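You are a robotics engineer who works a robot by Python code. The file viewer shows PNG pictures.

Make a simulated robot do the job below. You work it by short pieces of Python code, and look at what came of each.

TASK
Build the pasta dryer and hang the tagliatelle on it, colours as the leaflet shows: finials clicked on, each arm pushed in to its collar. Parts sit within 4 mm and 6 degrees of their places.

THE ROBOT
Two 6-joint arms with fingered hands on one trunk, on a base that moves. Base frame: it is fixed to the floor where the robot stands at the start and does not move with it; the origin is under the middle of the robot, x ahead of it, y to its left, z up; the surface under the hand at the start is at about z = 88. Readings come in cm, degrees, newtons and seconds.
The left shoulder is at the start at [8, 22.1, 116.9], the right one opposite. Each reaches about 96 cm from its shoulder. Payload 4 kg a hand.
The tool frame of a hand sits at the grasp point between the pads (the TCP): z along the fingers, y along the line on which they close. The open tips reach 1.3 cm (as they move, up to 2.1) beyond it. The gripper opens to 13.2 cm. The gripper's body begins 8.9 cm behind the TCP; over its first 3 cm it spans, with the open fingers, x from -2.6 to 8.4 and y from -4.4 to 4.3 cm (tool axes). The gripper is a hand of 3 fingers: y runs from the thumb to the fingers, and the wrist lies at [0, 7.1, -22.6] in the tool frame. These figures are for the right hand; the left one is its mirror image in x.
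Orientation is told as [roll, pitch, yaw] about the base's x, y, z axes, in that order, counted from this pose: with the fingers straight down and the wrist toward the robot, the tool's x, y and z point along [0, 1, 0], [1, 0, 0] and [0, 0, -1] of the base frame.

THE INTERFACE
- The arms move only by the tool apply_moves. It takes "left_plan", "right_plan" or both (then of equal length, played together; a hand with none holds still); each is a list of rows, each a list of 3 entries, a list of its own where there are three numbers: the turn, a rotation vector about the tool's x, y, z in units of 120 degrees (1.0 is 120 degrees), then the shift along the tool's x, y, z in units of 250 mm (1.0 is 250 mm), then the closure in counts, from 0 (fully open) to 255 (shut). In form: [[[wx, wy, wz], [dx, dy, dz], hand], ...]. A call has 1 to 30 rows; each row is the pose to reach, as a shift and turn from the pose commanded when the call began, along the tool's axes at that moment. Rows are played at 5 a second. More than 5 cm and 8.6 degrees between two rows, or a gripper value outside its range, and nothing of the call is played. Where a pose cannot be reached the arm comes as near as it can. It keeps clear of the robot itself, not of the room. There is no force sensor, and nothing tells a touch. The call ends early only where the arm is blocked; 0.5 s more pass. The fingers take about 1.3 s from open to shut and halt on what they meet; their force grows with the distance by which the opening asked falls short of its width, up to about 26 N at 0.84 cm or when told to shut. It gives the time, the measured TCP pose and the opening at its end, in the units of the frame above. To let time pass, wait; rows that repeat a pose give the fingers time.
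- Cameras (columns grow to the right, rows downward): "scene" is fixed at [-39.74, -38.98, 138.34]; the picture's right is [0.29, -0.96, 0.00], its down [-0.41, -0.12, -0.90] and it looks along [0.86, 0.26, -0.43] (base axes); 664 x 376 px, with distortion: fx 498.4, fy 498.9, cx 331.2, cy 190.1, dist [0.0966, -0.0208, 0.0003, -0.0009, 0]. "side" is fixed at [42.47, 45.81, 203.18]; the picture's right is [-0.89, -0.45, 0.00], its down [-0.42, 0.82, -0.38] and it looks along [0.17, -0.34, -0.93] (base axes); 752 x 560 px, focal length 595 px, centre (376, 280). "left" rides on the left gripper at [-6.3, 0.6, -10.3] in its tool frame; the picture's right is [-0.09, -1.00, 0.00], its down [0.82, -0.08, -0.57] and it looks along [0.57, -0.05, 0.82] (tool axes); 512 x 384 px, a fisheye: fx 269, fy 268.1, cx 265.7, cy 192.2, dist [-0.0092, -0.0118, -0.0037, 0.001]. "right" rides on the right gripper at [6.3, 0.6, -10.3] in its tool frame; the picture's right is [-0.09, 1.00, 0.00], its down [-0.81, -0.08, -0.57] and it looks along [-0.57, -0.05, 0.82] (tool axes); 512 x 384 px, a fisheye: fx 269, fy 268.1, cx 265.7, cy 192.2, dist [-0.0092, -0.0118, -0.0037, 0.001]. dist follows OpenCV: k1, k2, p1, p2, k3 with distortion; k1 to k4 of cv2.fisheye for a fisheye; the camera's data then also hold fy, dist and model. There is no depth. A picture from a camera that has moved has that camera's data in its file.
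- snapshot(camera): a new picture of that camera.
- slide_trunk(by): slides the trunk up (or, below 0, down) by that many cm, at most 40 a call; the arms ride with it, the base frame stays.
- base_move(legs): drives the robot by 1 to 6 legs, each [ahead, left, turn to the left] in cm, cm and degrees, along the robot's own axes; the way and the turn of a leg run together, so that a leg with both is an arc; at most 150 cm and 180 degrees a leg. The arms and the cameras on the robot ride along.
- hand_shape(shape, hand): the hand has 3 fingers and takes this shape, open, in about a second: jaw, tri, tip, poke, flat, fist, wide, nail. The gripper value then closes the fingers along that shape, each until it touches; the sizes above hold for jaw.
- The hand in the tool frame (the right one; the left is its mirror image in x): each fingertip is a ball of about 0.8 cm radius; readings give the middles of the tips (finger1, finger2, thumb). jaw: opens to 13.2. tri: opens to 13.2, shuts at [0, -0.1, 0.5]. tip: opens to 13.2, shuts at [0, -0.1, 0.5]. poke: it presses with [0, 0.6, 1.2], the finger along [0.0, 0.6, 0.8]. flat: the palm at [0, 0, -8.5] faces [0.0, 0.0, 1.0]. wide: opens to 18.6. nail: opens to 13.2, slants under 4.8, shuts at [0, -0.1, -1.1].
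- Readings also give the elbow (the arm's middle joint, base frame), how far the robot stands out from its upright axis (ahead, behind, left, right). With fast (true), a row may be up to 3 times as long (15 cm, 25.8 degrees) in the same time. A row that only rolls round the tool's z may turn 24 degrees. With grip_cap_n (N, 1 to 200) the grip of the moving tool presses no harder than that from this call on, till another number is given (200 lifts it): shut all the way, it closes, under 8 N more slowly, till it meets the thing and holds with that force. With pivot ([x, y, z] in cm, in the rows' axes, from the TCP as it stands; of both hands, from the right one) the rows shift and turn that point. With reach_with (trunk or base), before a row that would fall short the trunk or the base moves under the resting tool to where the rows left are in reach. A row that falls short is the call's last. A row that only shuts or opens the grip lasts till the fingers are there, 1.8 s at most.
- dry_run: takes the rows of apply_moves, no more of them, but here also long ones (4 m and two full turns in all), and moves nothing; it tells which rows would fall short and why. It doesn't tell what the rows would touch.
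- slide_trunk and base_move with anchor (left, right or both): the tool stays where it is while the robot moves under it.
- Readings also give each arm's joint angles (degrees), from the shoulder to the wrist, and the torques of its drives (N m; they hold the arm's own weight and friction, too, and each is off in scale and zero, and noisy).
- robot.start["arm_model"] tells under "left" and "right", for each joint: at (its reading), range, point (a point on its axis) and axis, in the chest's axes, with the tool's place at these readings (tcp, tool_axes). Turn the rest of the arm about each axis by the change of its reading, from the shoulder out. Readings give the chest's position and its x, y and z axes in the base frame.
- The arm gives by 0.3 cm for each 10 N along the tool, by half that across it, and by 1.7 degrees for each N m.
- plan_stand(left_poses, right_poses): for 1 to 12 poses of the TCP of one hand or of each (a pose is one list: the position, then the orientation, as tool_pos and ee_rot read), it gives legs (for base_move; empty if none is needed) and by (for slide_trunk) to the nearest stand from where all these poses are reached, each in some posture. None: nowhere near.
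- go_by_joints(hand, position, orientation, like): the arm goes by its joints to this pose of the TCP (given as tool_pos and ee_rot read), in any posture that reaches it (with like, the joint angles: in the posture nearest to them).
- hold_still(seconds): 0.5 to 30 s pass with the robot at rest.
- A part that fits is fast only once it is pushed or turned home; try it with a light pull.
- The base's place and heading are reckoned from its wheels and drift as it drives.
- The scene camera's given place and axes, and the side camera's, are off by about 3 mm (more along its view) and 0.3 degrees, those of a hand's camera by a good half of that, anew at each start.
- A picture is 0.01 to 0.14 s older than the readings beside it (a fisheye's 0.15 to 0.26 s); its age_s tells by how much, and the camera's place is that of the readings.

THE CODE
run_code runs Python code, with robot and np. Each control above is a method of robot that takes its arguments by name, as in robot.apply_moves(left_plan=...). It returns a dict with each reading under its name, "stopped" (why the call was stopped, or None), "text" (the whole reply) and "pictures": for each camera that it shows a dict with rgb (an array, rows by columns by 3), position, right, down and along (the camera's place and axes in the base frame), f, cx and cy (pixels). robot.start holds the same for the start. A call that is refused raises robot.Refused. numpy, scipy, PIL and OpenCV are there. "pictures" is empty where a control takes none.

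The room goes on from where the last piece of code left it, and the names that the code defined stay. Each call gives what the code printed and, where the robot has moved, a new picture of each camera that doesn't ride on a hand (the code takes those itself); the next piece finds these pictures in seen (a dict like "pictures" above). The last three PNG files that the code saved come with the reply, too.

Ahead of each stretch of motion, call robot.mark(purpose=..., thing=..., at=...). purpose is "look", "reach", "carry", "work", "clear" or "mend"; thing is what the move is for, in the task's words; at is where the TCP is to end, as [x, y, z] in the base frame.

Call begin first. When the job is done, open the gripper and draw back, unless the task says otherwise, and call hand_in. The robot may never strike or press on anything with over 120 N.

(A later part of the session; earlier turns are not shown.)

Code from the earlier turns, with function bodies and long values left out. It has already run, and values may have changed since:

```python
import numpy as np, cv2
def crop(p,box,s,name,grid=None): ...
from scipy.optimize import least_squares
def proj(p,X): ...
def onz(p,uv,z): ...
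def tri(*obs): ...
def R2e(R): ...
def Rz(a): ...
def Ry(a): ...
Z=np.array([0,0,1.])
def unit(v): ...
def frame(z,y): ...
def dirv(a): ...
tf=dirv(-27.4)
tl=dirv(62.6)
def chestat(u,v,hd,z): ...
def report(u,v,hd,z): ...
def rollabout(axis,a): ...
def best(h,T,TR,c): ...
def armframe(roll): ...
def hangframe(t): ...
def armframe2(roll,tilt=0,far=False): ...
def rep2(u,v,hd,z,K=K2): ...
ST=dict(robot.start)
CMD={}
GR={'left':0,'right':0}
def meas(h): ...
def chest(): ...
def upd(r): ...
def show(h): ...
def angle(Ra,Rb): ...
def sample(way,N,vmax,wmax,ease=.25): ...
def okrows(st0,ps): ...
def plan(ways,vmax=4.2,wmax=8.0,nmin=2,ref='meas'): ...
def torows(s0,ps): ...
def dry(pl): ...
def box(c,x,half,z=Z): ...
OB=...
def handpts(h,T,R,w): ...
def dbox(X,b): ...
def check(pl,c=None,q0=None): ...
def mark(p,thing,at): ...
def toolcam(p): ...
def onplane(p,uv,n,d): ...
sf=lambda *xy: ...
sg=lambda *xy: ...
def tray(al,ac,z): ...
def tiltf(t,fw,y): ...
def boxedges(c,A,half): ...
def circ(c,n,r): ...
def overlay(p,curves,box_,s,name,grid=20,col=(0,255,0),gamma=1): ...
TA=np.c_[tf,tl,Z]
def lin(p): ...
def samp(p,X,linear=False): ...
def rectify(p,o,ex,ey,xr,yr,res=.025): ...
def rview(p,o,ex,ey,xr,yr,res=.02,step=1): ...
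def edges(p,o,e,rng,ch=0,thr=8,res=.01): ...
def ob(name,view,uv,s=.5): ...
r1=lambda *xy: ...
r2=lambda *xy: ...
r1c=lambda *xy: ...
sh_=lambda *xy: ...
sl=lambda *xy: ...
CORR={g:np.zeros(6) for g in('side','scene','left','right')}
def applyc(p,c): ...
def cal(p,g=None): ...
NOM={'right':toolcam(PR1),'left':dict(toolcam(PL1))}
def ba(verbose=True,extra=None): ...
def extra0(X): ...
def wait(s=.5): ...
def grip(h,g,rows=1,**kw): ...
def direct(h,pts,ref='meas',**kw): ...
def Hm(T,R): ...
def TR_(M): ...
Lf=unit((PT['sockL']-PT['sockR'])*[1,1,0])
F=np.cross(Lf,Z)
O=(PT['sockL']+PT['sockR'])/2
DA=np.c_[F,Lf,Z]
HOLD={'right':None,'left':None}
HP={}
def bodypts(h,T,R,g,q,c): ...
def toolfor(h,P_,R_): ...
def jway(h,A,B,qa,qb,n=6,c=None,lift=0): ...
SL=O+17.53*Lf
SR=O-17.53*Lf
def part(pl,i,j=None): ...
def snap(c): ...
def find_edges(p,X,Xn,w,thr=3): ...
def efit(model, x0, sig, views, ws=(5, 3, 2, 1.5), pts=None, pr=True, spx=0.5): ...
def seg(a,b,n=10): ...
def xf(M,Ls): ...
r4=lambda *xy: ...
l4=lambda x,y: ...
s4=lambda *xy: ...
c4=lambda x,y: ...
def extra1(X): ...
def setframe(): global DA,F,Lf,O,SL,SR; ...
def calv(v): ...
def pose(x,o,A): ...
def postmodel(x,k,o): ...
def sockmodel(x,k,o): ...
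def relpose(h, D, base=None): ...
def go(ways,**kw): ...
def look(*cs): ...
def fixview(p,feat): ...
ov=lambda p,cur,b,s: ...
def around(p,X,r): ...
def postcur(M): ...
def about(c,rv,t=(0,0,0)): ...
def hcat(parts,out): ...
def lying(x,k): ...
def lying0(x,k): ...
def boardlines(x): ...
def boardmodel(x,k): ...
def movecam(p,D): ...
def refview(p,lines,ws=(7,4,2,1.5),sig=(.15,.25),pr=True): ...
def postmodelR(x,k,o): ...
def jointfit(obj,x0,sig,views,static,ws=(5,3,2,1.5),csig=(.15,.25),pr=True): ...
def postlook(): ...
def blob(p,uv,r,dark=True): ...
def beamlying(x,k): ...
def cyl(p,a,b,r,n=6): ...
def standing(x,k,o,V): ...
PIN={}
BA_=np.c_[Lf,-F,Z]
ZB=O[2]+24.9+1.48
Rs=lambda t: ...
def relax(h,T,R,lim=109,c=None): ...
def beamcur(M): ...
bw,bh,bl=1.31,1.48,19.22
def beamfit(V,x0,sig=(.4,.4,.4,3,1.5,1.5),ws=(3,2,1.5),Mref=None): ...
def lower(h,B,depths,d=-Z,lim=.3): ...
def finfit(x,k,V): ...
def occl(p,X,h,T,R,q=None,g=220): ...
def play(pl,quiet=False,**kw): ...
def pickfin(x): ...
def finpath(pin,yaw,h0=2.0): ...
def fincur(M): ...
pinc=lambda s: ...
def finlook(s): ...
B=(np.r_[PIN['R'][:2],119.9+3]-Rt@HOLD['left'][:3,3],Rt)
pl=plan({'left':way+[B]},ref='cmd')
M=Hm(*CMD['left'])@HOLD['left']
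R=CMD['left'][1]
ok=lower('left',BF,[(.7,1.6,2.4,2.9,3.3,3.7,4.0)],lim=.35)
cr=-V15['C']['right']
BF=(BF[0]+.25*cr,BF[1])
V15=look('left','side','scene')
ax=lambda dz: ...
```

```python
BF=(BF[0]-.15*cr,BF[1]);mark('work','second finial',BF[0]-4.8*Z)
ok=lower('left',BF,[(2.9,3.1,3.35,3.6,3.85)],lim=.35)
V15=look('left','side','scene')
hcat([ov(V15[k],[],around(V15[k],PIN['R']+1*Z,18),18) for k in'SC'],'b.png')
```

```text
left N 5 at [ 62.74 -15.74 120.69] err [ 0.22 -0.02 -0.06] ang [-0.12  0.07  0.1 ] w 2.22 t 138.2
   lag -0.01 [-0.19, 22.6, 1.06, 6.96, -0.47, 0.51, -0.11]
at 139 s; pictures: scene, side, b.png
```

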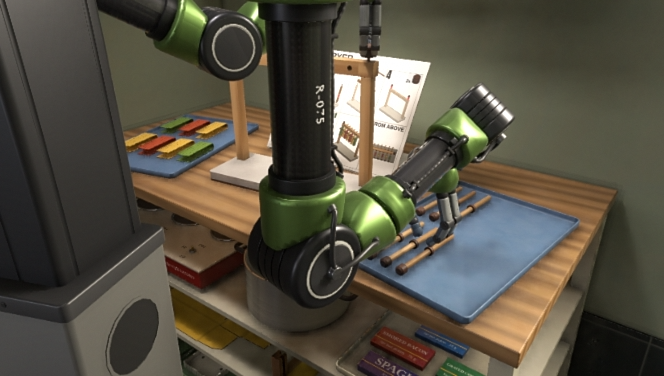

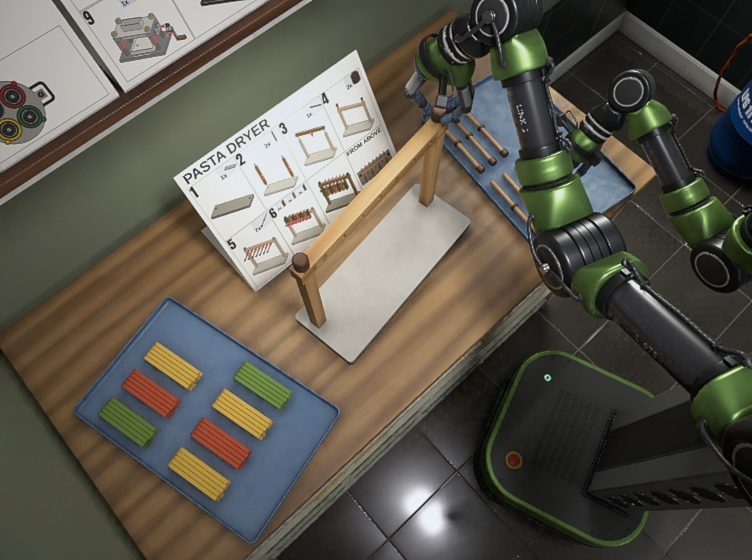

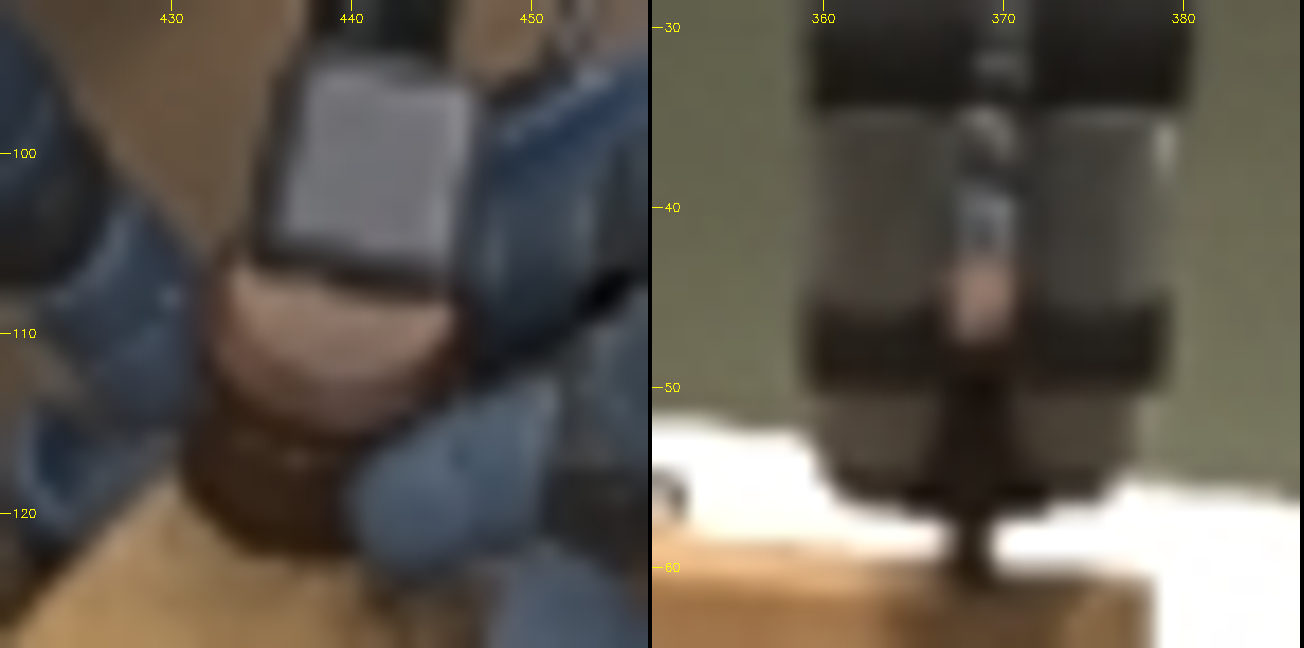

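```python
lower('left',BF,[(4.3,4.7,5.1,5.5,5.85)],lim=3);Va=look('left','scene')
lower('left',BF,[(5.2,4.7,4.3,4.2)],lim=3);Vb=look('left','scene')
hcat([(crop,V['L'],(190,90,330,230),4.5) for V in(Va,Vb)],'a.png')
hcat([(crop,V['C'],(345,35,395,85),8) for V in(Va,Vb)],'b.png')
```

```text
left N 5 at [ 62.62 -15.82 119.69] err [ 0.1  -0.1   0.94] ang [-0.62 -0.38  0.2 ] w 2.3 t 140.2
   lag 1.0 [0.29, 11.11, 0.62, 0.06, 0.26, -0.26, 0.03]
left N 4 at [ 62.74 -15.63 120.35] err [ 0.22  0.09 -0.05] ang [-0.15  0.17  0.2 ] w 2.18 t 141.6
   lag -0.99 [-0.28, 25.03, 0.69, 7.5, -0.6, 0.83, -0.1]
at 142 s; pictures: scene, side, a.png, b.png
```

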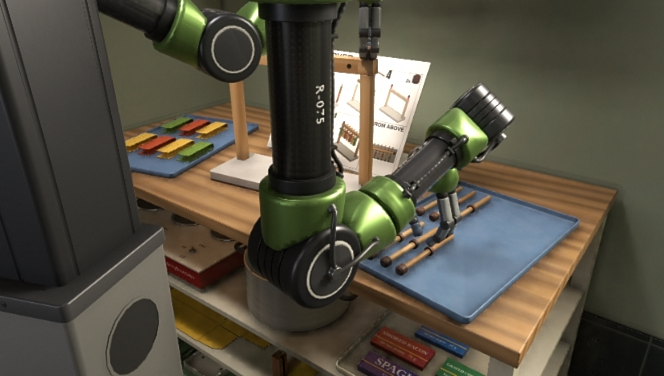

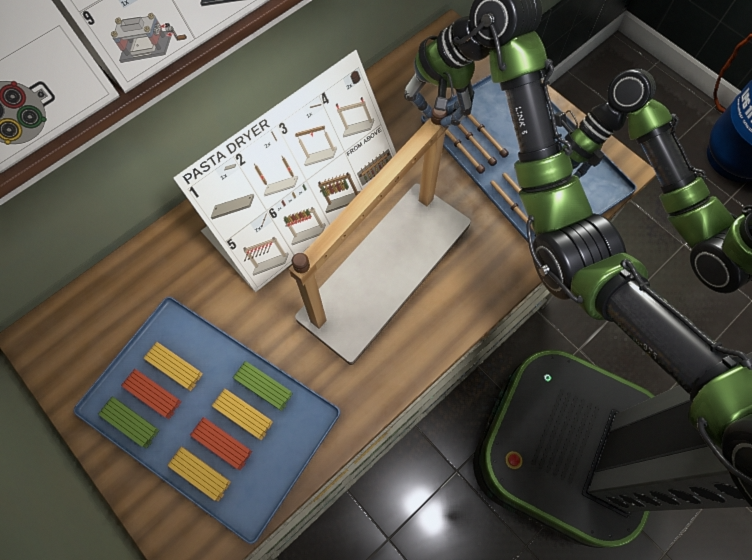

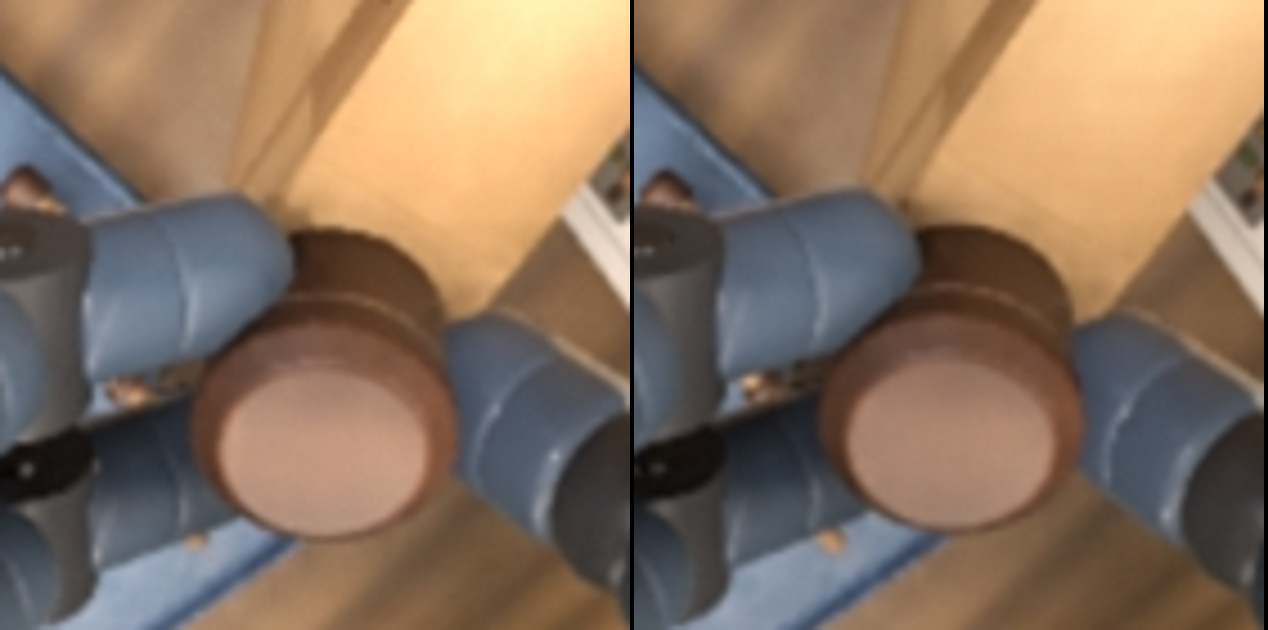

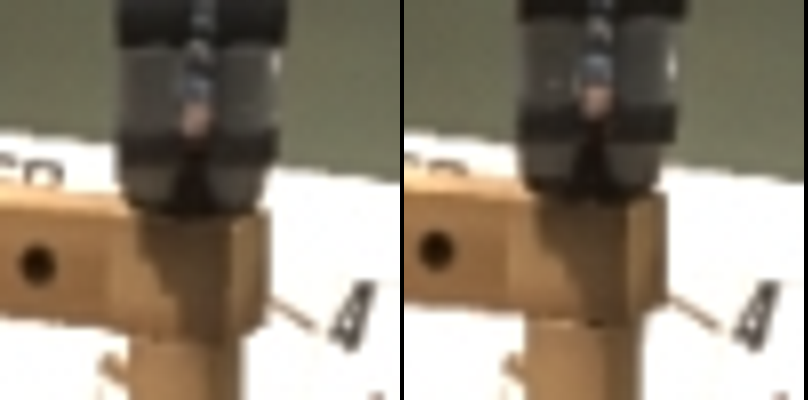

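```python
direct('left',[(BF[0]-4.7*Z,BF[1]),(BF[0]-5.1*Z,)],ref='cmd')
mark('clear','second finial',BF[0])
direct('left',[(BF[0]-4.95*Z,BF[1],225),(BF[0]-4.8*Z,None,190),(BF[0]-4.75*Z,None,172),(BF[0]-4.75*Z,None,172)],ref='cmd')
HOLD['left']=None;OB['finR']=box(np.r_[PIN['R'][:2],119.4],F,(1.3,1.3,1.15))
BC=np.r_[O[:2],ZB]
def dry_(f,l,z): return BC+f*F+l*Lf+z*Z
def observer(Pc,target):
    a=unit(target-Pc);yh=unit(np.cross(a,Z));up=np.cross(yh,a);t=np.radians(35)
    zt=a*np.cos(t)-up*np.sin(t);R=frame(zt,yh);return Pc-R@np.array([-6.29,.54,-10.27]),R
TO,RO=observer(dry_(-19,36,-11),dry_(-4,4,-1));qb=best('left',TO,RO,chest());print(TO,R2e(RO),qb)
T,R=CMD['left'];A=(T+3.8*Z,R);A2=(T+5*Z-6*F+3*Lf,relax('left',T+5*Z-6*F+3*Lf,R));qa=best('left',*A2,chest());print(qa)
way=[(T+2*Z,R),A,A2]
for i,(T_,R_) in enumerate(jway('left',A2,(TO,RO),qa,qb,7)):
    t=(i+1)/7;T2=T_+np.sin(np.pi*t)*(-6*F+2*Z);way.append((T2,relax('left',T2,R_),172-110*t))
pl=plan({'left':way},ref='cmd');check(pl);dry(pl)
```

```text
left N 2 at [ 62.58 -15.77 119.88] err [ 0.06 -0.05  0.38] ang [-0.29 -0.08  0.1 ] w 2.23 t 142.4
left N 4 at [ 62.59 -15.69 119.84] err [ 0.07  0.03 -0.01] ang [-0.03  0.1   0.3 ] w 4.28 t 143.9
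[ 57.9   28.87 108.31] [  70.8     0.   -166.76] [  34.35   13.43    0.     93.37   69.54  -75.42 -170.39]
[ -40.11   47.26    0.     94.98  -34.62 -109.29 -146.95]
left N 19 margin 2 maxdq 13 min|q6| 75 qend [  34.   13.    0.   93.   70.  -75. -170.] {'postL': (4.4, 12, 5), 'postR': (0.3, 0, 1), 'beam': (0.5, 0, 1), 'finL': (4.6, 11, 10), 'finR': (0.2, 0, 1)}
 arm-arm 20.4 4
every row is in reach
left fingertips at the last pose, as now bent (base frame): [[55.2, 28.1, 107.0], [55.3, 27.3, 109.2], [61.0, 29.1, 108.1]]
at 144 s; pictures: scene, side
```

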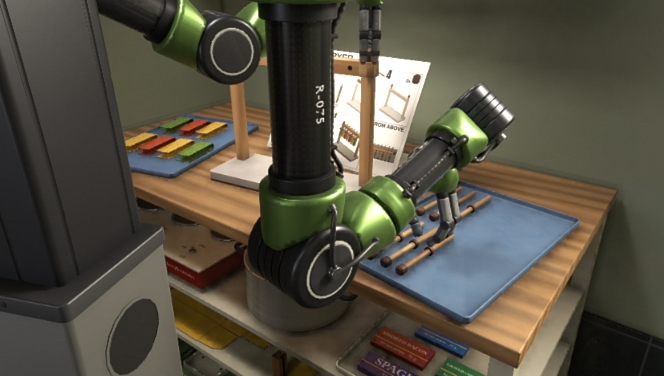

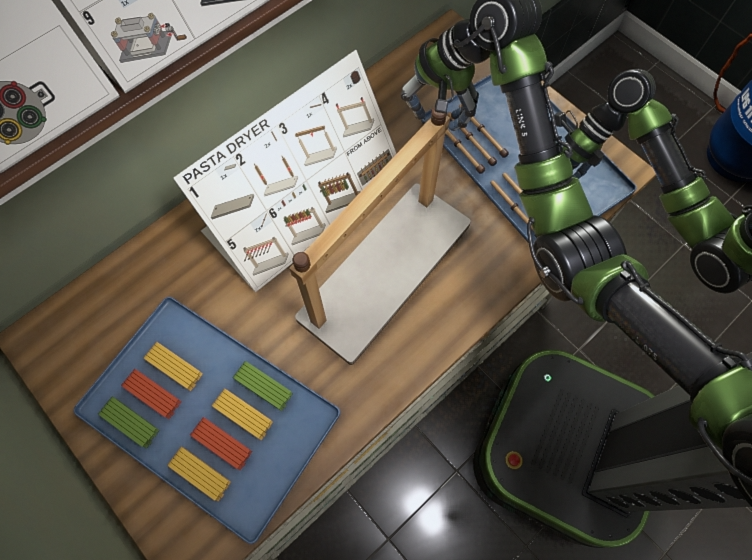

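```python
def observer(Pc,target,roll=0):
    a=unit(target-Pc);yh=unit(np.cross(a,Z));up=np.cross(yh,a);t=np.radians(35)
    zt=a*np.cos(t)-up*np.sin(t);R=rollabout(a,roll)@frame(zt,yh);return Pc-R@np.array([-6.29,.54,-10.27]),R
for roll in(-15,15):
    TO,RO=observer(dry_(-18,34,-10.5),dry_(-3.5,4,-1),roll);qb=best('left',TO,RO,chest());print(roll,TO,qb)
roll=min((-15,15),key=lambda r:-best('left',*observer(dry_(-18,34,-10.5),dry_(-3.5,4,-1),r),chest())[6] if best('left',*observer(dry_(-18,34,-10.5),dry_(-3.5,4,-1),r),chest())[6]<0 else 999)
TO,RO=observer(dry_(-18,34,-10.5),dry_(-3.5,4,-1),roll);qb=best('left',TO,RO,chest())
way=[(T+2*Z,R),A,A2]
for i,(T_,R_) in enumerate(jway('left',A2,(TO,RO),qa,qb,7)):
    t=(i+1)/7;T2=T_+np.sin(np.pi*t)*(-9*F+2*Z);way.append((T2,relax('left',T2,R_),172-(172-60)*t**2))
pl=plan({'left':way},ref='cmd',wmax=7);check(pl)
```

```text
-15 [ 58.4   26.67 108.73] [  30.86   17.74    0.     90.21   62.61  -82.7  -157.17]
15 [ 58.76  26.84 109.  ] [ 32.14   7.29   0.    98.81  76.58 -63.45 177.61]
left N 19 margin 5 maxdq 13 min|q6| 83 qend [  31.   18.    0.   90.   63.  -83. -157.] {'postR': (0.3, 0, 1), 'beam': (0.5, 0, 1), 'finR': (0.2, 0, 1)}
 arm-arm 20.5 4
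at 144 s; pictures: none, as the robot has not moved
```

```python
mark('look','holes in the beam',TO);play(pl);wait(.5);show('left')
V16=look('left','side','scene','right')
MBm=Hm(BC,BA_);HL=[13.73-4.577*i for i in range(7)]
holec=lambda M:[circ((M@[s,1.31,0,1])[:3],M[:3,1],.5) for s in HL]
overlay(V16['L'],beamcur(MBm)+holec(MBm),(140,90,420,290),4.6,'a.png',10)
crop(V16['L'],(0,0,512,384),2,'b.png',20)
crop(V16['R'],(170,0,330,240),5,'c.png',10)
```

```text
left N 19 at [ 58.48  26.67 108.82] err [ 0.08 -0.    0.09] ang [ 0.12  0.11 -0.06] w 9.99 t 148.8
left t 149.3 pos [58.48, 26.66, 108.81] rot [71.3, -14.5, -170.3] w 9.99 q [30.6, 17.5, 0.0, 91.3, 62.2, -83.0, -156.5] 
   tips [[-1.17, 5.73, 0.48], [1.28, 5.86, 0.41], [0.0, -5.94, 0.45]] tq [-0.31, 14.57, 0.72, 7.14, 0.82, 0.51, 0.08]
at 149 s; pictures: scene, side, a.png, b.png, c.png
```

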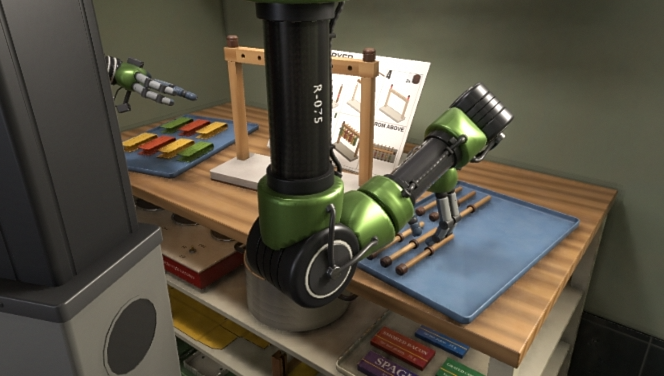

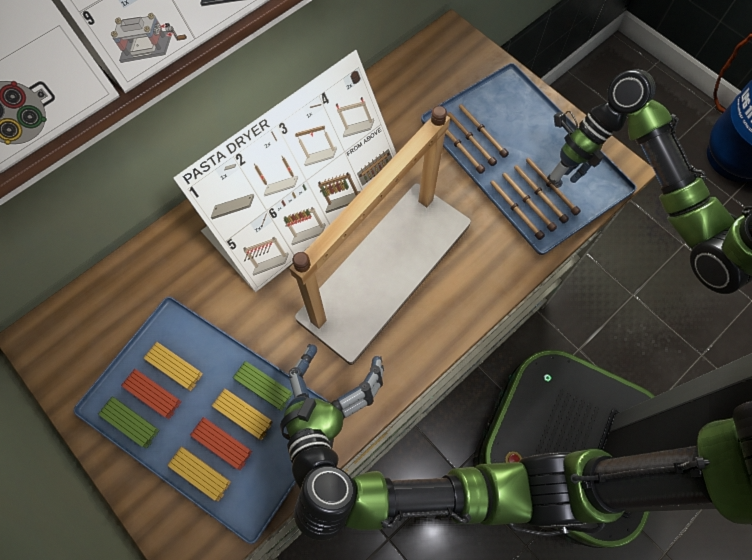

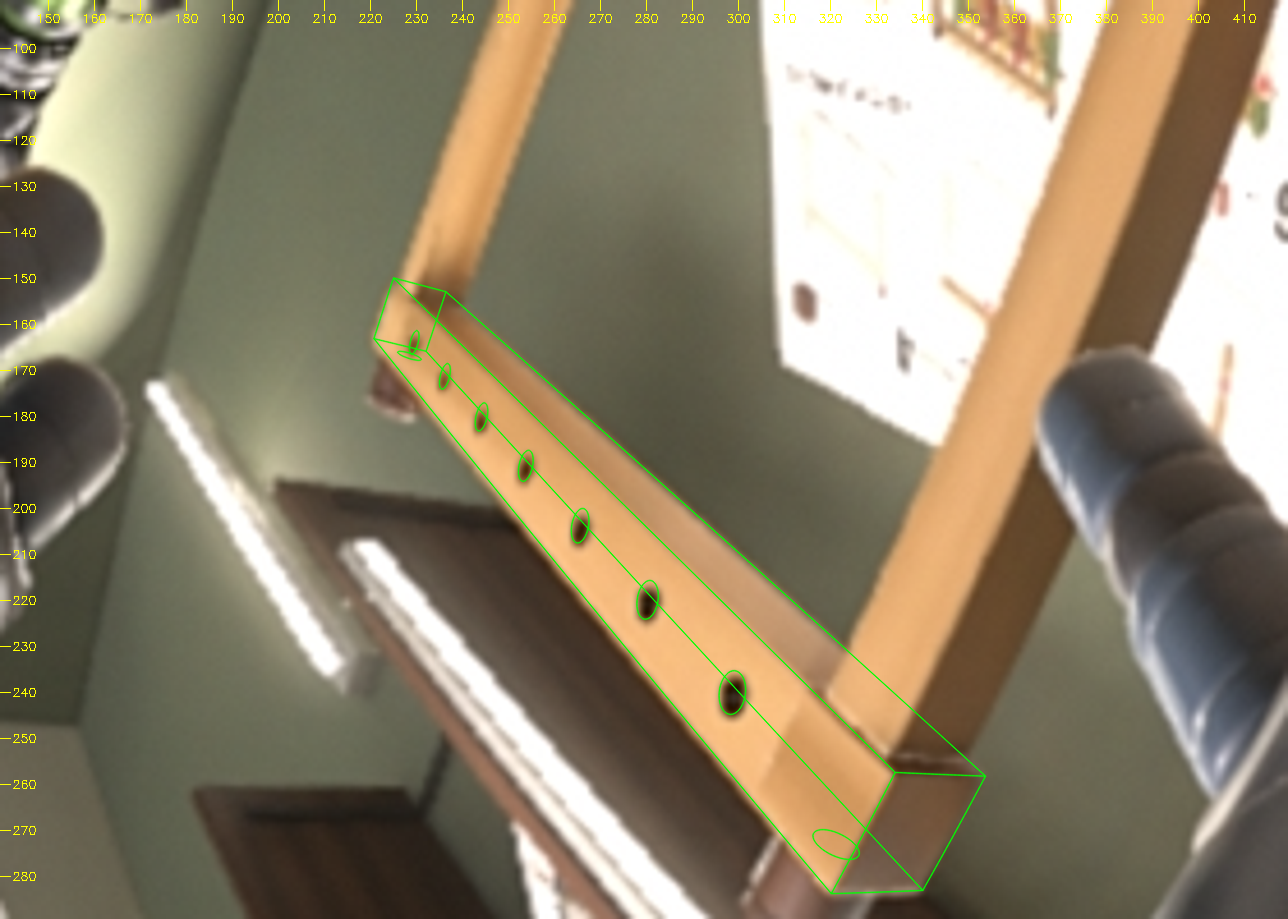

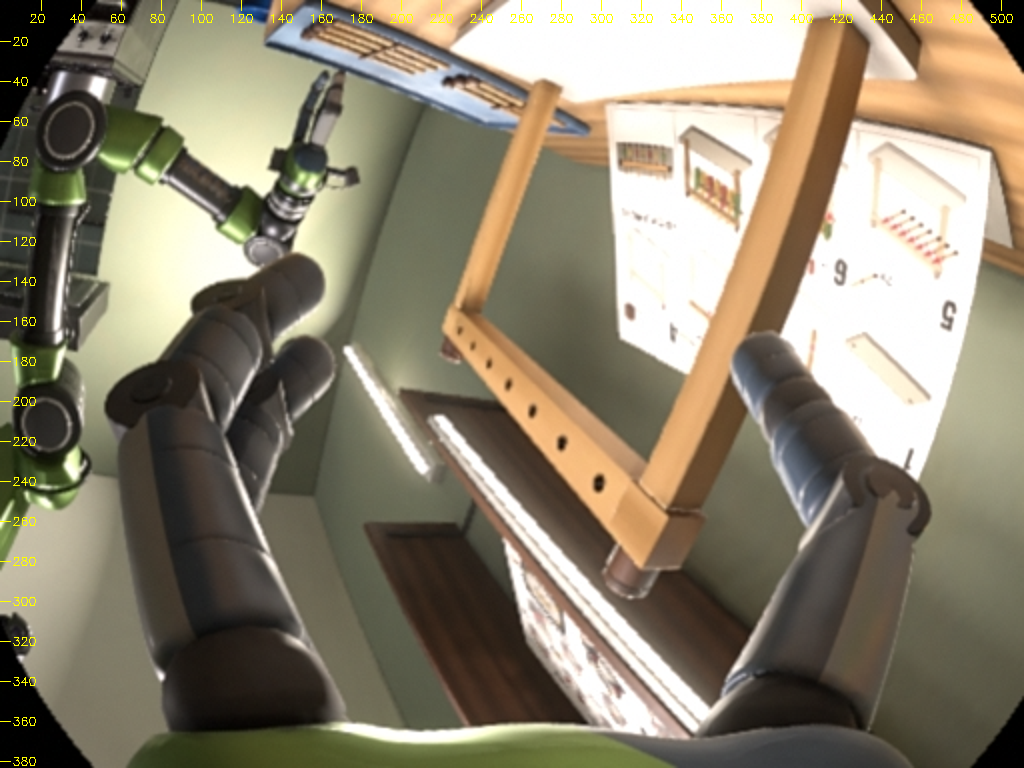

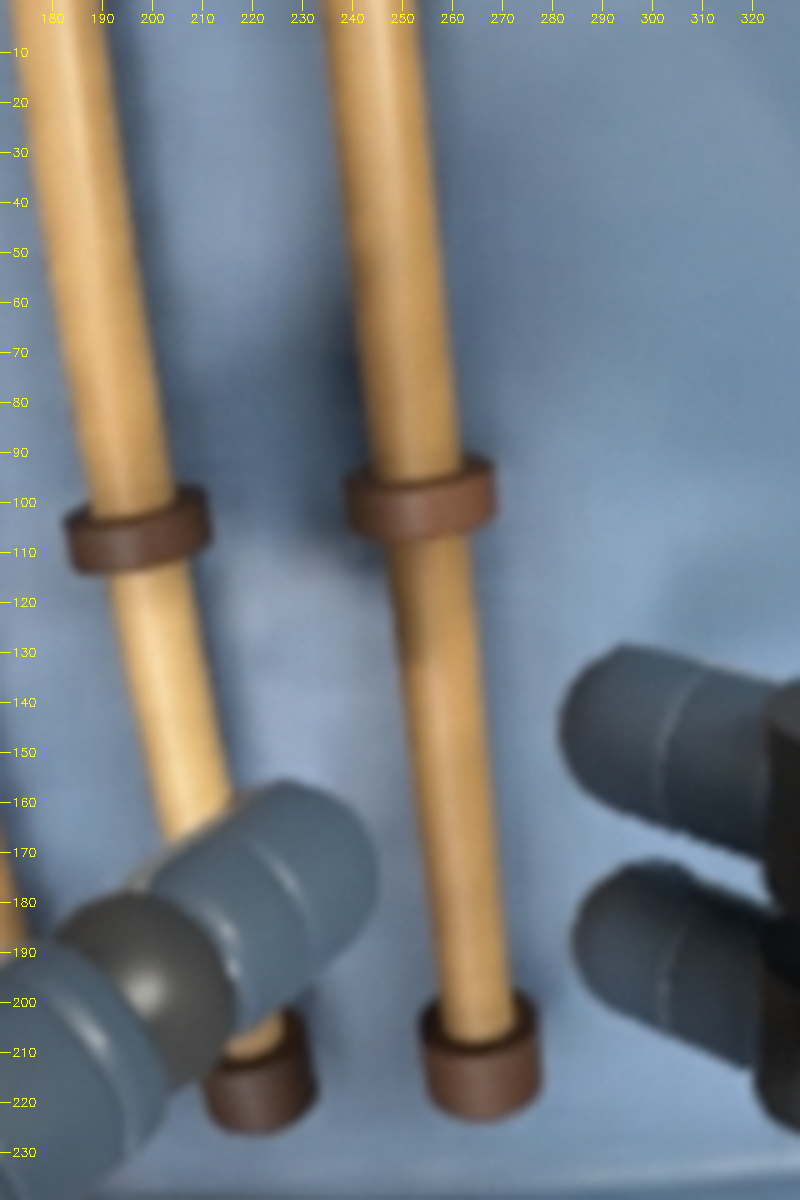

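```python
def frameL(M):   # beam edges seen from the left camera
    return xf(M,[seg((-17,bw,bh),(0,bw,bh)),seg((0,bw,bh),(15,bw,bh)),seg((-15,-bw,-bh),(0,-bw,-bh)),seg((0,-bw,-bh),(13,-bw,-bh)),seg((bl,-bw,-1),(bl,-bw,1),4),seg((bl,bw,-1),(bl,bw,1),4),seg((bl,-1,bh),(bl,1,bh),4)])
def frameS(M):
    return xf(M,[seg((-15,-bw,bh),(0,-bw,bh)),seg((0,-bw,bh),(15,-bw,bh)),seg((-15,bw,bh),(0,bw,bh)),seg((0,bw,bh),(15,bw,bh)),seg((-12,bw,-bh),(0,bw,-bh)),seg((bl,-1,bh),(bl,1,bh),4),seg((-bl,bw*.9,bh),(-bl,bw*.3,bh),3)])
def frameC(M):
    return xf(M,[seg((10,-bw,bh),(15,-bw,bh)),seg((11,bw,-bh),(15,bw,-bh)),seg((-11,bw,-bh),(-15,bw,-bh)),seg((bl,bw,-1),(bl,bw,1),4),seg((-bl,-bw,-1),(-bl,-bw,1),4)])
w=1.155
postsL=xf(Hm(SL,DA),[seg((-w,-w,2),(-w,-w,12)),seg((w,w,2),(w,w,12)),seg((-w,w,2),(-w,w,12)),seg((-w*.7,w,0),(w*.7,w,0),4)])+xf(Hm(SR,DA),[seg((-w,-w,5),(-w,-w,22)),seg((w,w,5),(w,w,22))])
def fb(x,k):
    M=pose(x,BC,BA_)
    if k=='L': return frameL(M)+[circ((M@[s,1.31,0,1])[:3],M[:3,1],x[6])[::4] for s in HL[:4]]
    if k=='S': return frameS(M)
    return frameC(M)+[circ((M@[s,1.31,0,1])[:3],M[:3,1],.47)[::4] for s in(HL[0],HL[6])]
xF,Vf=jointfit(fb,[0,0,0,0,0,0,.5],[.2,.2,.2,1,.5,.5,.1],{k:V16[k] for k in'LSC'},{'L':postsL},ws=(2,1.5,1.5));LV=Vf['L'];MBm=pose(xF,BC,BA_)
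for s in HL:
    X=(MBm@[s,1.31,0,1])[:3];u=proj(LV,X);print(round(s,1),(blob(LV,u,3+max(0,s)/4)-u).round(2),end=' ')
def rodM(x,o,A): return Hm(o+A@x[:3],A@Rz(x[3])@Ry(x[4]))
RD=dict(r=.49,rc=.86,tc=.55,k0=7.7,k1=9.3,rk=.87,tip=7.1)
def rodtray(x,k,V,o):
    M=rodM(x,o,TA);a=lambda t:M[:3,3]+t*M[:3,0];p=V[k];r,rc,tc,k0,k1,rk,tip=x[5:12]
    E=cyl(p,a(1.2),a(5.5),r,10)+cyl(p,a(-1.8),a(-6.5),r,10)
    if k=='R':
        t=np.radians(np.linspace(-40,40,7));arc=lambda x0,rr:a(x0)+rr*(np.outer(np.cos(t),M[:3,2])+np.outer(np.sin(t),M[:3,1]))
        E+=cyl(p,a(-.15),a(-tc+.15),rc,3)+[arc(0,rc),arc(-tc,rc),arc(-k1+.1,rk-.05),arc(-k0-.05,rk)]+cyl(p,a(-k0-.3),a(-k1+.3),rk,4)
    else: E+=[np.array([a(tip)+s*.15*unit(np.cross(M[:3,0],a(tip)-p['position'])) for s in(-1,0,1)])]
    return E
V={k:V16[k] for k in'RSC'};o=tray(51.3,-11.2,89.27)
print();print(tri((V['R'],(253.7,98.5)),(V['S'],(553.5,183))))
```

```text
fit [0.051, -0.084, 0.115, 0.307, 0.051, 0.093, 0.447, 0.15, -0.204, -0.008, -0.051, -0.381, -0.042]
 sd [0.025, 0.021, 0.027, 0.549, 0.091, 0.096, 0.021, 0.056, 0.034, 0.093, 0.126, 0.121, 0.076]
   L [-0.4, -0.3, 0.3, 0.5, -0.5, -0.0, 0.4, -0.1, -0.0, 0.0, 0.2, 0.2, -0.4, 0.2, -0.1, -0.0, 0.3]
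   S [-0.2, -0.2, 0.1, -0.0, -0.1, -0.1, 0.1]
   C [-0.1, 0.2, -0.0, -0.0, 0.2, 0.2, 0.1]
13.7 [0.41 0.01] 9.2 [0.14 0.01] 4.6 [-0.02  0.13] -0.0 [-0.24 -0.13] -4.6 [-0.4   0.11] -9.2 [-0.54 -0.01] -13.7 [-0.39 -0.25] 
(array([ 39.8 , -33.3 ,  89.52]), [8.09, 2.21])
at 149 s; pictures: none, as the robot has not moved
```

```python
HB=[blob(LV,proj(LV,(MBm@[s,1.31,0,1])[:3]),3+max(0,s)/4) for s in HL]
LV0=LV;c0=LV0['position'].copy()
def rs(x):
    q=movecam(LV0,about(c0,x[3:6],x[:3]));return np.r_[((proj(q,[(MBm@[s,1.31,0,1])[:3] for s in HL])-HB)/.15).ravel(),x/[.1,.1,.1,.15,.15,.15]]
x=least_squares(rs,np.zeros(6)).x;LV=movecam(LV0,about(c0,x[3:6],x[:3]));print(x,(rs(x)[:14]*.15).round(2))
Rv=V16['R'];c=onz(Rv,(253.5,95),89.27);k=onz(Rv,(265.5,210),89.27);print(c@tf,c@tl,k@tf,k@tl)
o=c;V={'R':Rv}
x=efit(lambda x,k:rodtray(x,k,V,o),[0,0,0,0,0,.49,.86,.55,7.7,9.3,.87,7.1],[.4,.2,.03,1.5,.2,.05,.05,.1,.3,.3,.05,.01],V,ws=(4,2.5,1.5))
M4=rodM(x,o,TA);RD.update(zip(('r','rc','tc','k0','k1','rk'),x[5:11]))
def rodcur(M):
    a=lambda t:M[:3,3]+t*M[:3,0];n=M[:3,0]
    return [circ(a(0),n,RD['rc']),circ(a(-RD['tc']),n,RD['rc']),circ(a(-RD['k0']),n,RD['rk']),circ(a(-RD['k1']),n,RD['rk']),circ(a(RD['tip']),n,RD['r'])]
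# full length from the second and first arms
for cu,tu,ku in(((106,121.5),(83.5,16),None),): print(np.linalg.norm(onz(Rv,cu,89.27)-onz(Rv,tu,89.27)))
hcat([ov(Rv,rodcur(M4),(215,60,300,240),4),ov(V16['S'],rodcur(M4),(515,145,595,225),7)],'a.png')
T,R=meas('right');print('rod origin in tool',R.T@(M4[:3,3]-T),R.T@M4[:3,0],toolcam(Rv)['position']);print(M4[:3,3]@tf,M4[:3,3]@tl)
```

```text
[-0.07 -0.11  0.04  0.05 -0.06  0.21] [-0.1   0.05 -0.03  0.01 -0.04 -0.14  0.04  0.1   0.09 -0.16  0.15 -0.04 -0.07  0.19]
51.1914923332351 -10.953284069034607 42.72018332529986 -10.87331359721865
fit [0.218, 0.017, 0.001, -0.275, 0.008, 0.488, 0.879, 0.729, 7.706, 9.441, 0.865, 7.1]
 sd [0.019, 0.006, 0.03, 0.073, 0.199, 0.007, 0.012, 0.025, 0.042, 0.046, 0.014, 0.01]
   R [0.0, 0.0, -0.1, -0.1, 0.1, 0.0, 0.0, 0.1, -0.0, 0.1, 0.1, 0.0]
7.62121663106976
rod origin in tool [ 2.7  -0.3   4.99] [1.   0.01 0.01] [  6.38   0.77 -10.27]
51.40996314165945 -10.936412034144022
at 149 s; pictures: a.png
```

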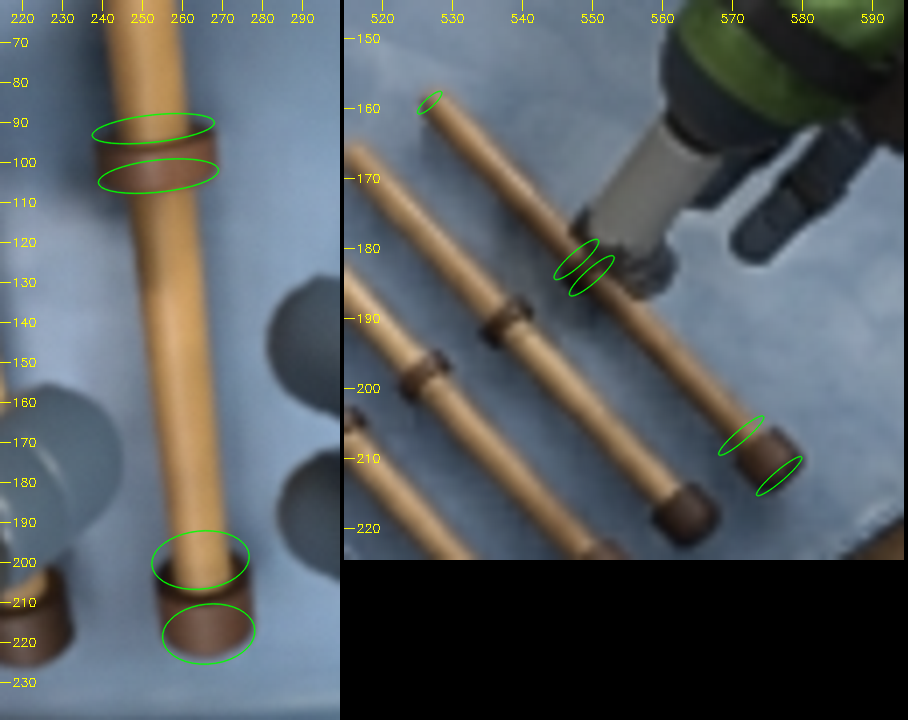

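```python
RD['tip']=7.25
TC={h:applyc(NOM[h],CORR[h]) for h in GR}
def intool(p):
    q=dict(p);q.update({k:TC[p['cam']][k] for k in('position','right','down','along')});return q
print(proj(TC['right'],[[0,0,.45]]),proj(TC['right'],Rv['tips']))
def rod_in_hand(p,x0,sig,ws=(5,3,2,1.5),grip=False,pr=True):
    q=intool(p);A=np.array([[1,0,0],[0,-1,0],[0,0,-1.]])
    def model(x,k):
        M=rodM(x,np.zeros(3),A);a=lambda t:M[:3,3]+t*M[:3,0];t=np.radians(np.linspace(-40,40,7));arc=lambda x0,rr:a(x0)+rr*(np.outer(np.cos(t),M[:3,2])+np.outer(np.sin(t),M[:3,1]))
        E=cyl(q,a(.8),a(4.0),RD['r'],10)+(cyl(q,a(-5.8),a(-7.0),RD['r'],5) if grip else cyl(q,a(-1.5),a(-6.5),RD['r'],10))
        return E+cyl(q,a(-.15),a(-RD['tc']+.15),RD['rc'],4)+[arc(0,RD['rc']),arc(-RD['tc'],RD['rc']),arc(-RD['k1']+.1,RD['rk']-.05)]+cyl(q,a(-RD['k0']-.3),a(-RD['k1']+.3),RD['rk'],5)
    x=efit(model,np.array(x0)*[1,-1,-1,1,1],sig,{'R':q},ws=ws,pr=pr);M=rodM(x,np.zeros(3),A)
    print('rod in tool',M[:3,3],'dir',M[:3,0].round(3),'tip',M[:3,3]+RD['tip']*M[:3,0]);return M
Mh=rod_in_hand(Rv,[2.6,-.5,4.9,0,0],[.4,.4,.1,2,.3])
T0,R_=CMD['right'];Tg=T0+R_@np.array([Mh[0,3]-3.1,Mh[1,3]-Mh[1,0]*3.1+.2,0]);Tg[2]=89.8
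mark('reach','arm',Tg);print(ST['right_joint torques'])
direct('right',[(T0+(Tg-T0)*[.5,.5,.25],R_),(T0+(Tg-T0)*[1,1,.55],),(Tg+.9*Z,),(Tg+.3*Z,),(Tg,)],ref='cmd');show('right')
p=snap('right');Mh=rod_in_hand(p,[3.1,-.2,.55,0,0],[.3,.3,.3,2,.3],grip=True)
overlay(intool(p),rodcur(Mh),(130,0,400,300),3.5,'a.png')
```

```text
[[265.95 169.87]] [[302.5  144.28]
 [301.45 185.98]
 [229.64 174.22]]
fit [2.744, 0.514, -4.869, -0.263, 0.025]
 sd [0.023, 0.007, 0.059, 0.076, 0.242]
   R [0.1, -0.0, -0.1, -0.1, 0.1, 0.0, 0.0, 0.1, -0.0, 0.1, -0.0]
rod in tool [ 2.74 -0.51  4.87] dir [1.   0.01 0.  ] tip [ 9.99 -0.48  4.87]
[-0.84, 6.16, -0.24, 5.38, 0.45, -0.01, -0.05]
right N 5 at [ 37.79 -31.76  89.86] err [0.1  0.14 0.06] ang [-0.23 -0.22  0.1 ] w 1.8 t 150.6
right t 150.6 pos [37.79, -31.76, 89.86] rot [0.3, -0.1, -117.3] w 1.8 q [31.5, -10.7, 0.0, 115.5, 41.3, -103.8, 96.6] 
   tips [[1.16, 1.75, 0.51], [-1.14, 1.66, 0.57], [-0.02, -1.72, 0.35]] tq [-0.59, 5.07, -0.53, 5.68, 0.39, 0.04, -0.09]
fit [3.211, 0.095, -0.696, -0.308, -0.138]
 sd [0.025, 0.006, 0.056, 0.055, 0.25]
   R [0.1, -0.0, -0.1, -0.2, 0.0, 0.2, -0.5, 0.4, -0.1, 0.0, 0.1]
rod in tool [ 3.21 -0.1   0.7 ] dir [ 1.    0.01 -0.  ] tip [10.46 -0.06  0.68]
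at 151 s; pictures: scene, side, a.png
```

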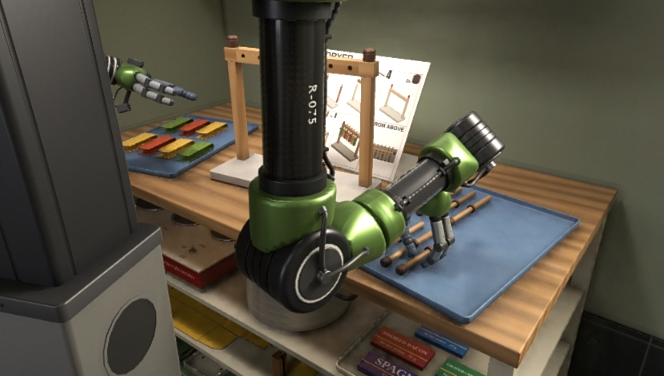

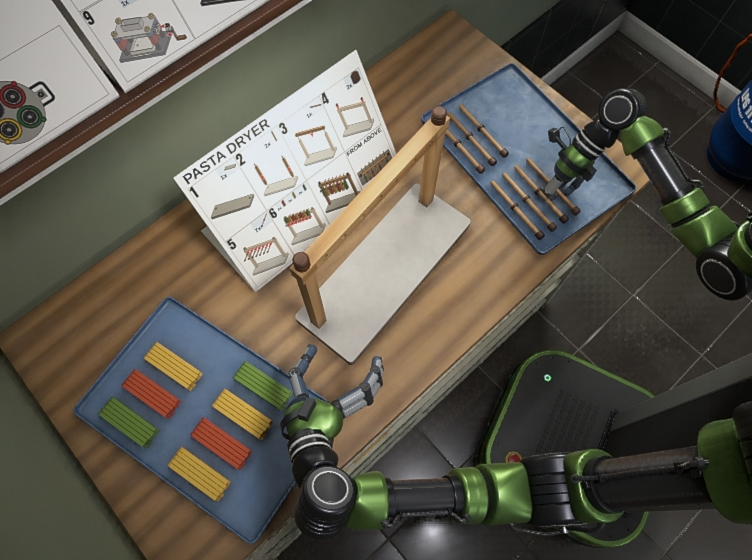

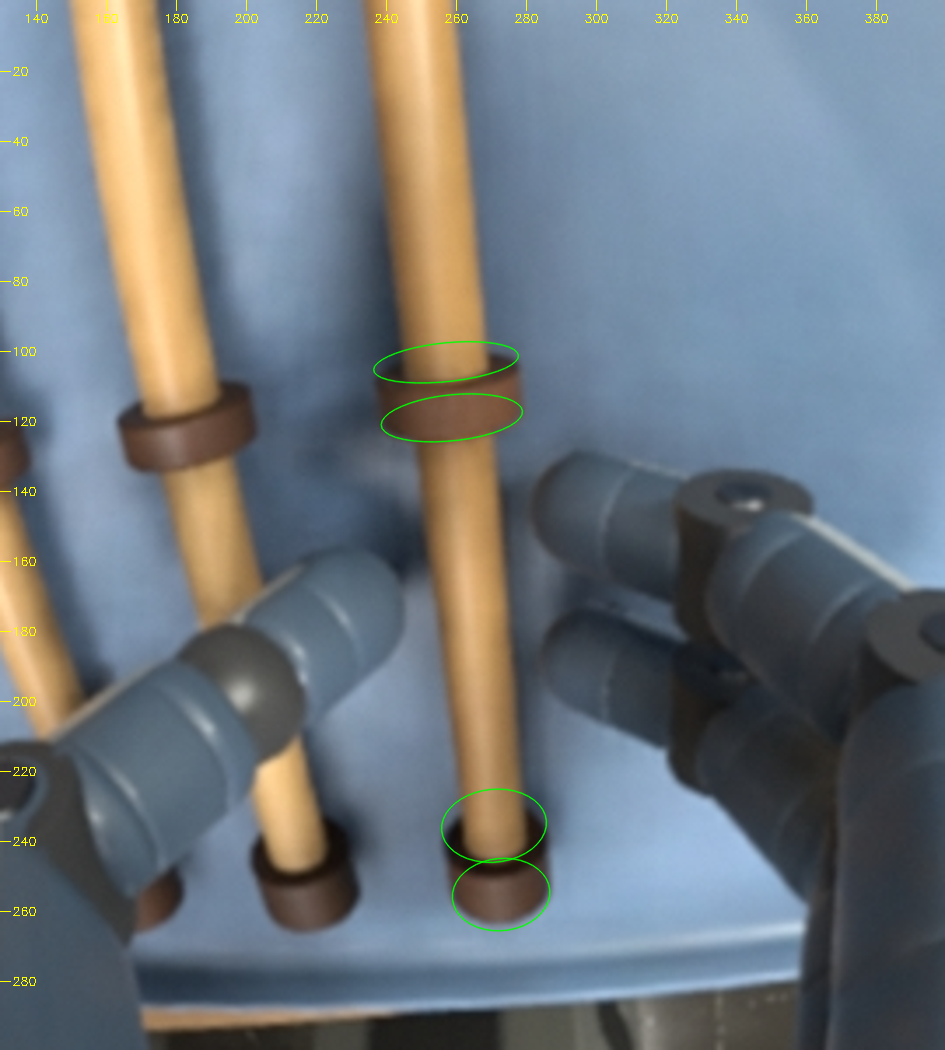

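```python
T0,R_=CMD['right']
direct('right',[(T0-.1*Z,R_,235),(T0-.2*Z,None,255),(T0-.22*Z,),(T0-.22*Z,)],ref='cmd');show('right')
mark('carry','arm',dry_(-12,HL[0],0))
direct('right',[(T0+.5*Z,R_),(T0+1.6*Z,),(T0+3*Z,)],ref='cmd');show('right')
p=snap('right');Mh=rod_in_hand(p,[3.2,0,.5,0,0],[.3,.3,.3,2,3],grip=True)
overlay(intool(p),rodcur(Mh),(130,0,400,300),3.5,'a.png')
```

```text
right N 4 at [ 37.8  -31.83  89.69] err [0.11 0.07 0.11] ang [-0.23 -0.22  0.1 ] w 1.35 t 151.6
right t 151.6 pos [37.8, -31.83, 89.69] rot [0.3, -0.1, -117.3] w 1.35 q [31.4, -10.7, 0.0, 115.3, 41.3, -103.6, 96.4] 
   tips [[1.16, 1.07, 0.34], [-1.24, 1.1, 0.33], [0.01, -0.98, 0.1]] tq [-0.8, 5.65, -0.49, 5.51, 0.3, -0.08, -0.03]
right N 3 at [ 37.68 -32.08  92.68] err [-0.01 -0.18 -0.12] ang [-0.14 -0.27  0.1 ] w 1.36 t 152.7
right t 152.7 pos [37.68, -32.08, 92.68] rot [0.3, 0.0, -117.3] w 1.36 q [31.7, -9.7, 0.0, 119.5, 42.3, -107.6, 99.9] 
   tips [[1.16, 1.14, 0.39], [-1.24, 1.1, 0.33], [-0.02, -0.92, 0.05]] tq [-1.23, 6.27, -0.29, 6.04, 0.49, -0.09, -0.02]
fit [3.232, 0.06, -0.366, 0.125, -0.168]
 sd [0.029, 0.006, 0.068, 0.054, 0.329]
   R [0.0, -0.0, -0.0, -0.0, -0.1, 0.1, -0.2, 0.3, -0.0, 0.0, 0.0]
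rod in tool [ 3.23 -0.06  0.37] dir [ 1. -0. -0.] tip [10.48 -0.08  0.34]
at 153 s; pictures: scene, side, a.png
```

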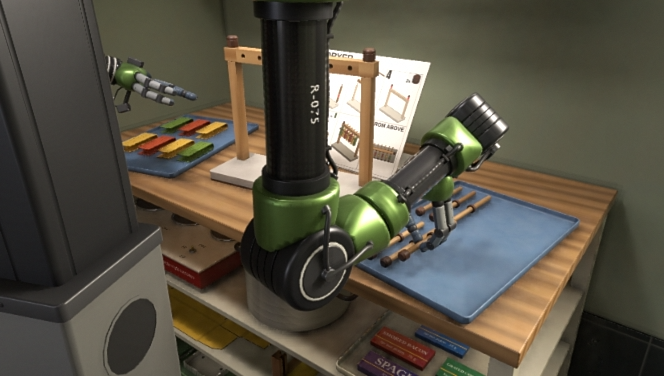

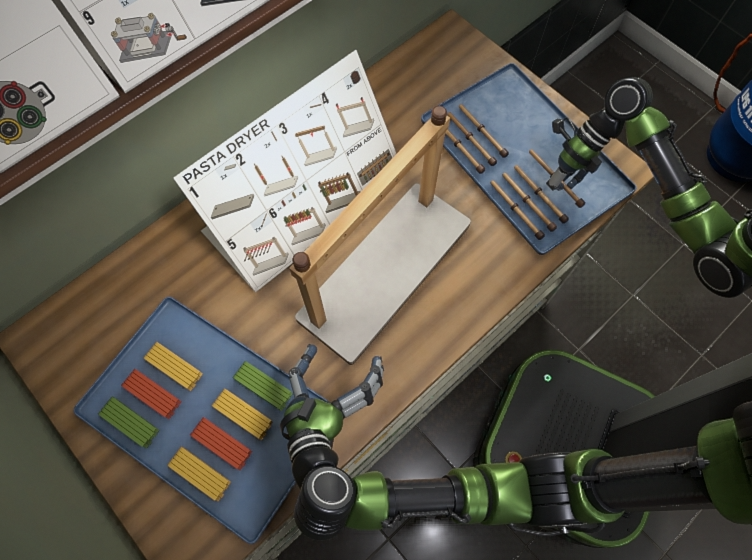

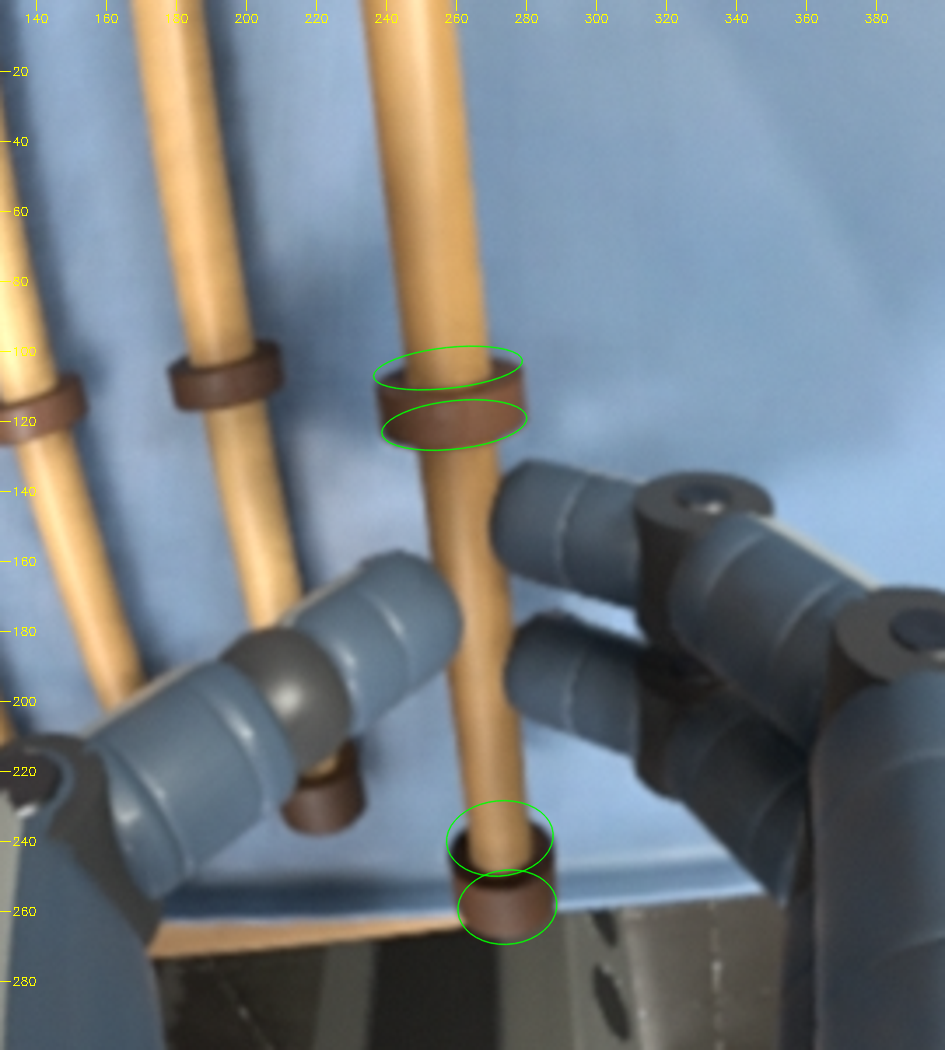

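```python
HOLD['right']=Mh.copy();HP['right']=(np.array([[x,0,0] for x in np.linspace(-8.6,6.8,10)]),.6)
Fb=-MBm[:3,1];Lb=MBm[:3,0];Zb=MBm[:3,2]
def hole(i): return (MBm@[HL[i],1.31,0,1])[:3]
def rodtarget(i,gap,roll=40):
    Rr=rollabout(F,roll)@np.c_[F,Lf,Z];return toolfor('right',hole(i)-(RD['tip']+gap)*F,Rr)
def rodcarry(i,gap=1.0,roll=40):
    T,R=CMD['right'];B=rodtarget(i,gap,roll);B1=(B[0]-2.5*F-1.0*Lf-.5*Z,B[1]);A=(T+3*Z,relax('right',T+3*Z,R))
    way=[A]
    for k,(T_,R_) in enumerate(jway('right',A,B1,best('right',*A,chest()),best('right',*B1,chest()),6)):
        t=(k+1)/6;T2=T_+np.sin(np.pi*t)*(-CF*F+3*Z);way.append((T2,relax('right',T2,R_)))
    return plan({'right':way+[B+(None,1.6)]},ref='cmd',vmax=4.0,wmax=7)
CF=4
OB['trayparts']=box(tray(60,-13,89.2),tf,(21,14.5,1.0))
pl=rodcarry(0);check(pl);dry(pl);print([T_.round(0).tolist() for T_,_,_ in pl['right'][::3]])
```

```text
right N 20 margin 6 maxdq 6 min|q6| 69 qend [-24.  24.   0. 103.  59. -69. 136.] {'table': (3.5, 0, 0), 'trayparts': (1.3, 0, 0), 'postL': (2.4, 20, 56), 'postR': (1.5, 9, 56), 'beam': (0.8, 20, 56), 'finL': (2.6, 20, 56), 'finR': (4.7, 10, 27)}
 arm-arm 7.6 20
every row is in reach
right fingertips at the last pose, as now bent (base frame): [[57.2, 16.0, 116.1], [54.9, 16.4, 116.2], [56.3, 17.6, 117.7]]
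[[38.0, -32.0, 93.0], [39.0, -30.0, 98.0], [45.0, -22.0, 102.0], [50.0, -12.0, 106.0], [53.0, -3.0, 110.0], [54.0, 8.0, 113.0], [54.0, 17.0, 117.0]]
at 153 s; pictures: scene, side
```

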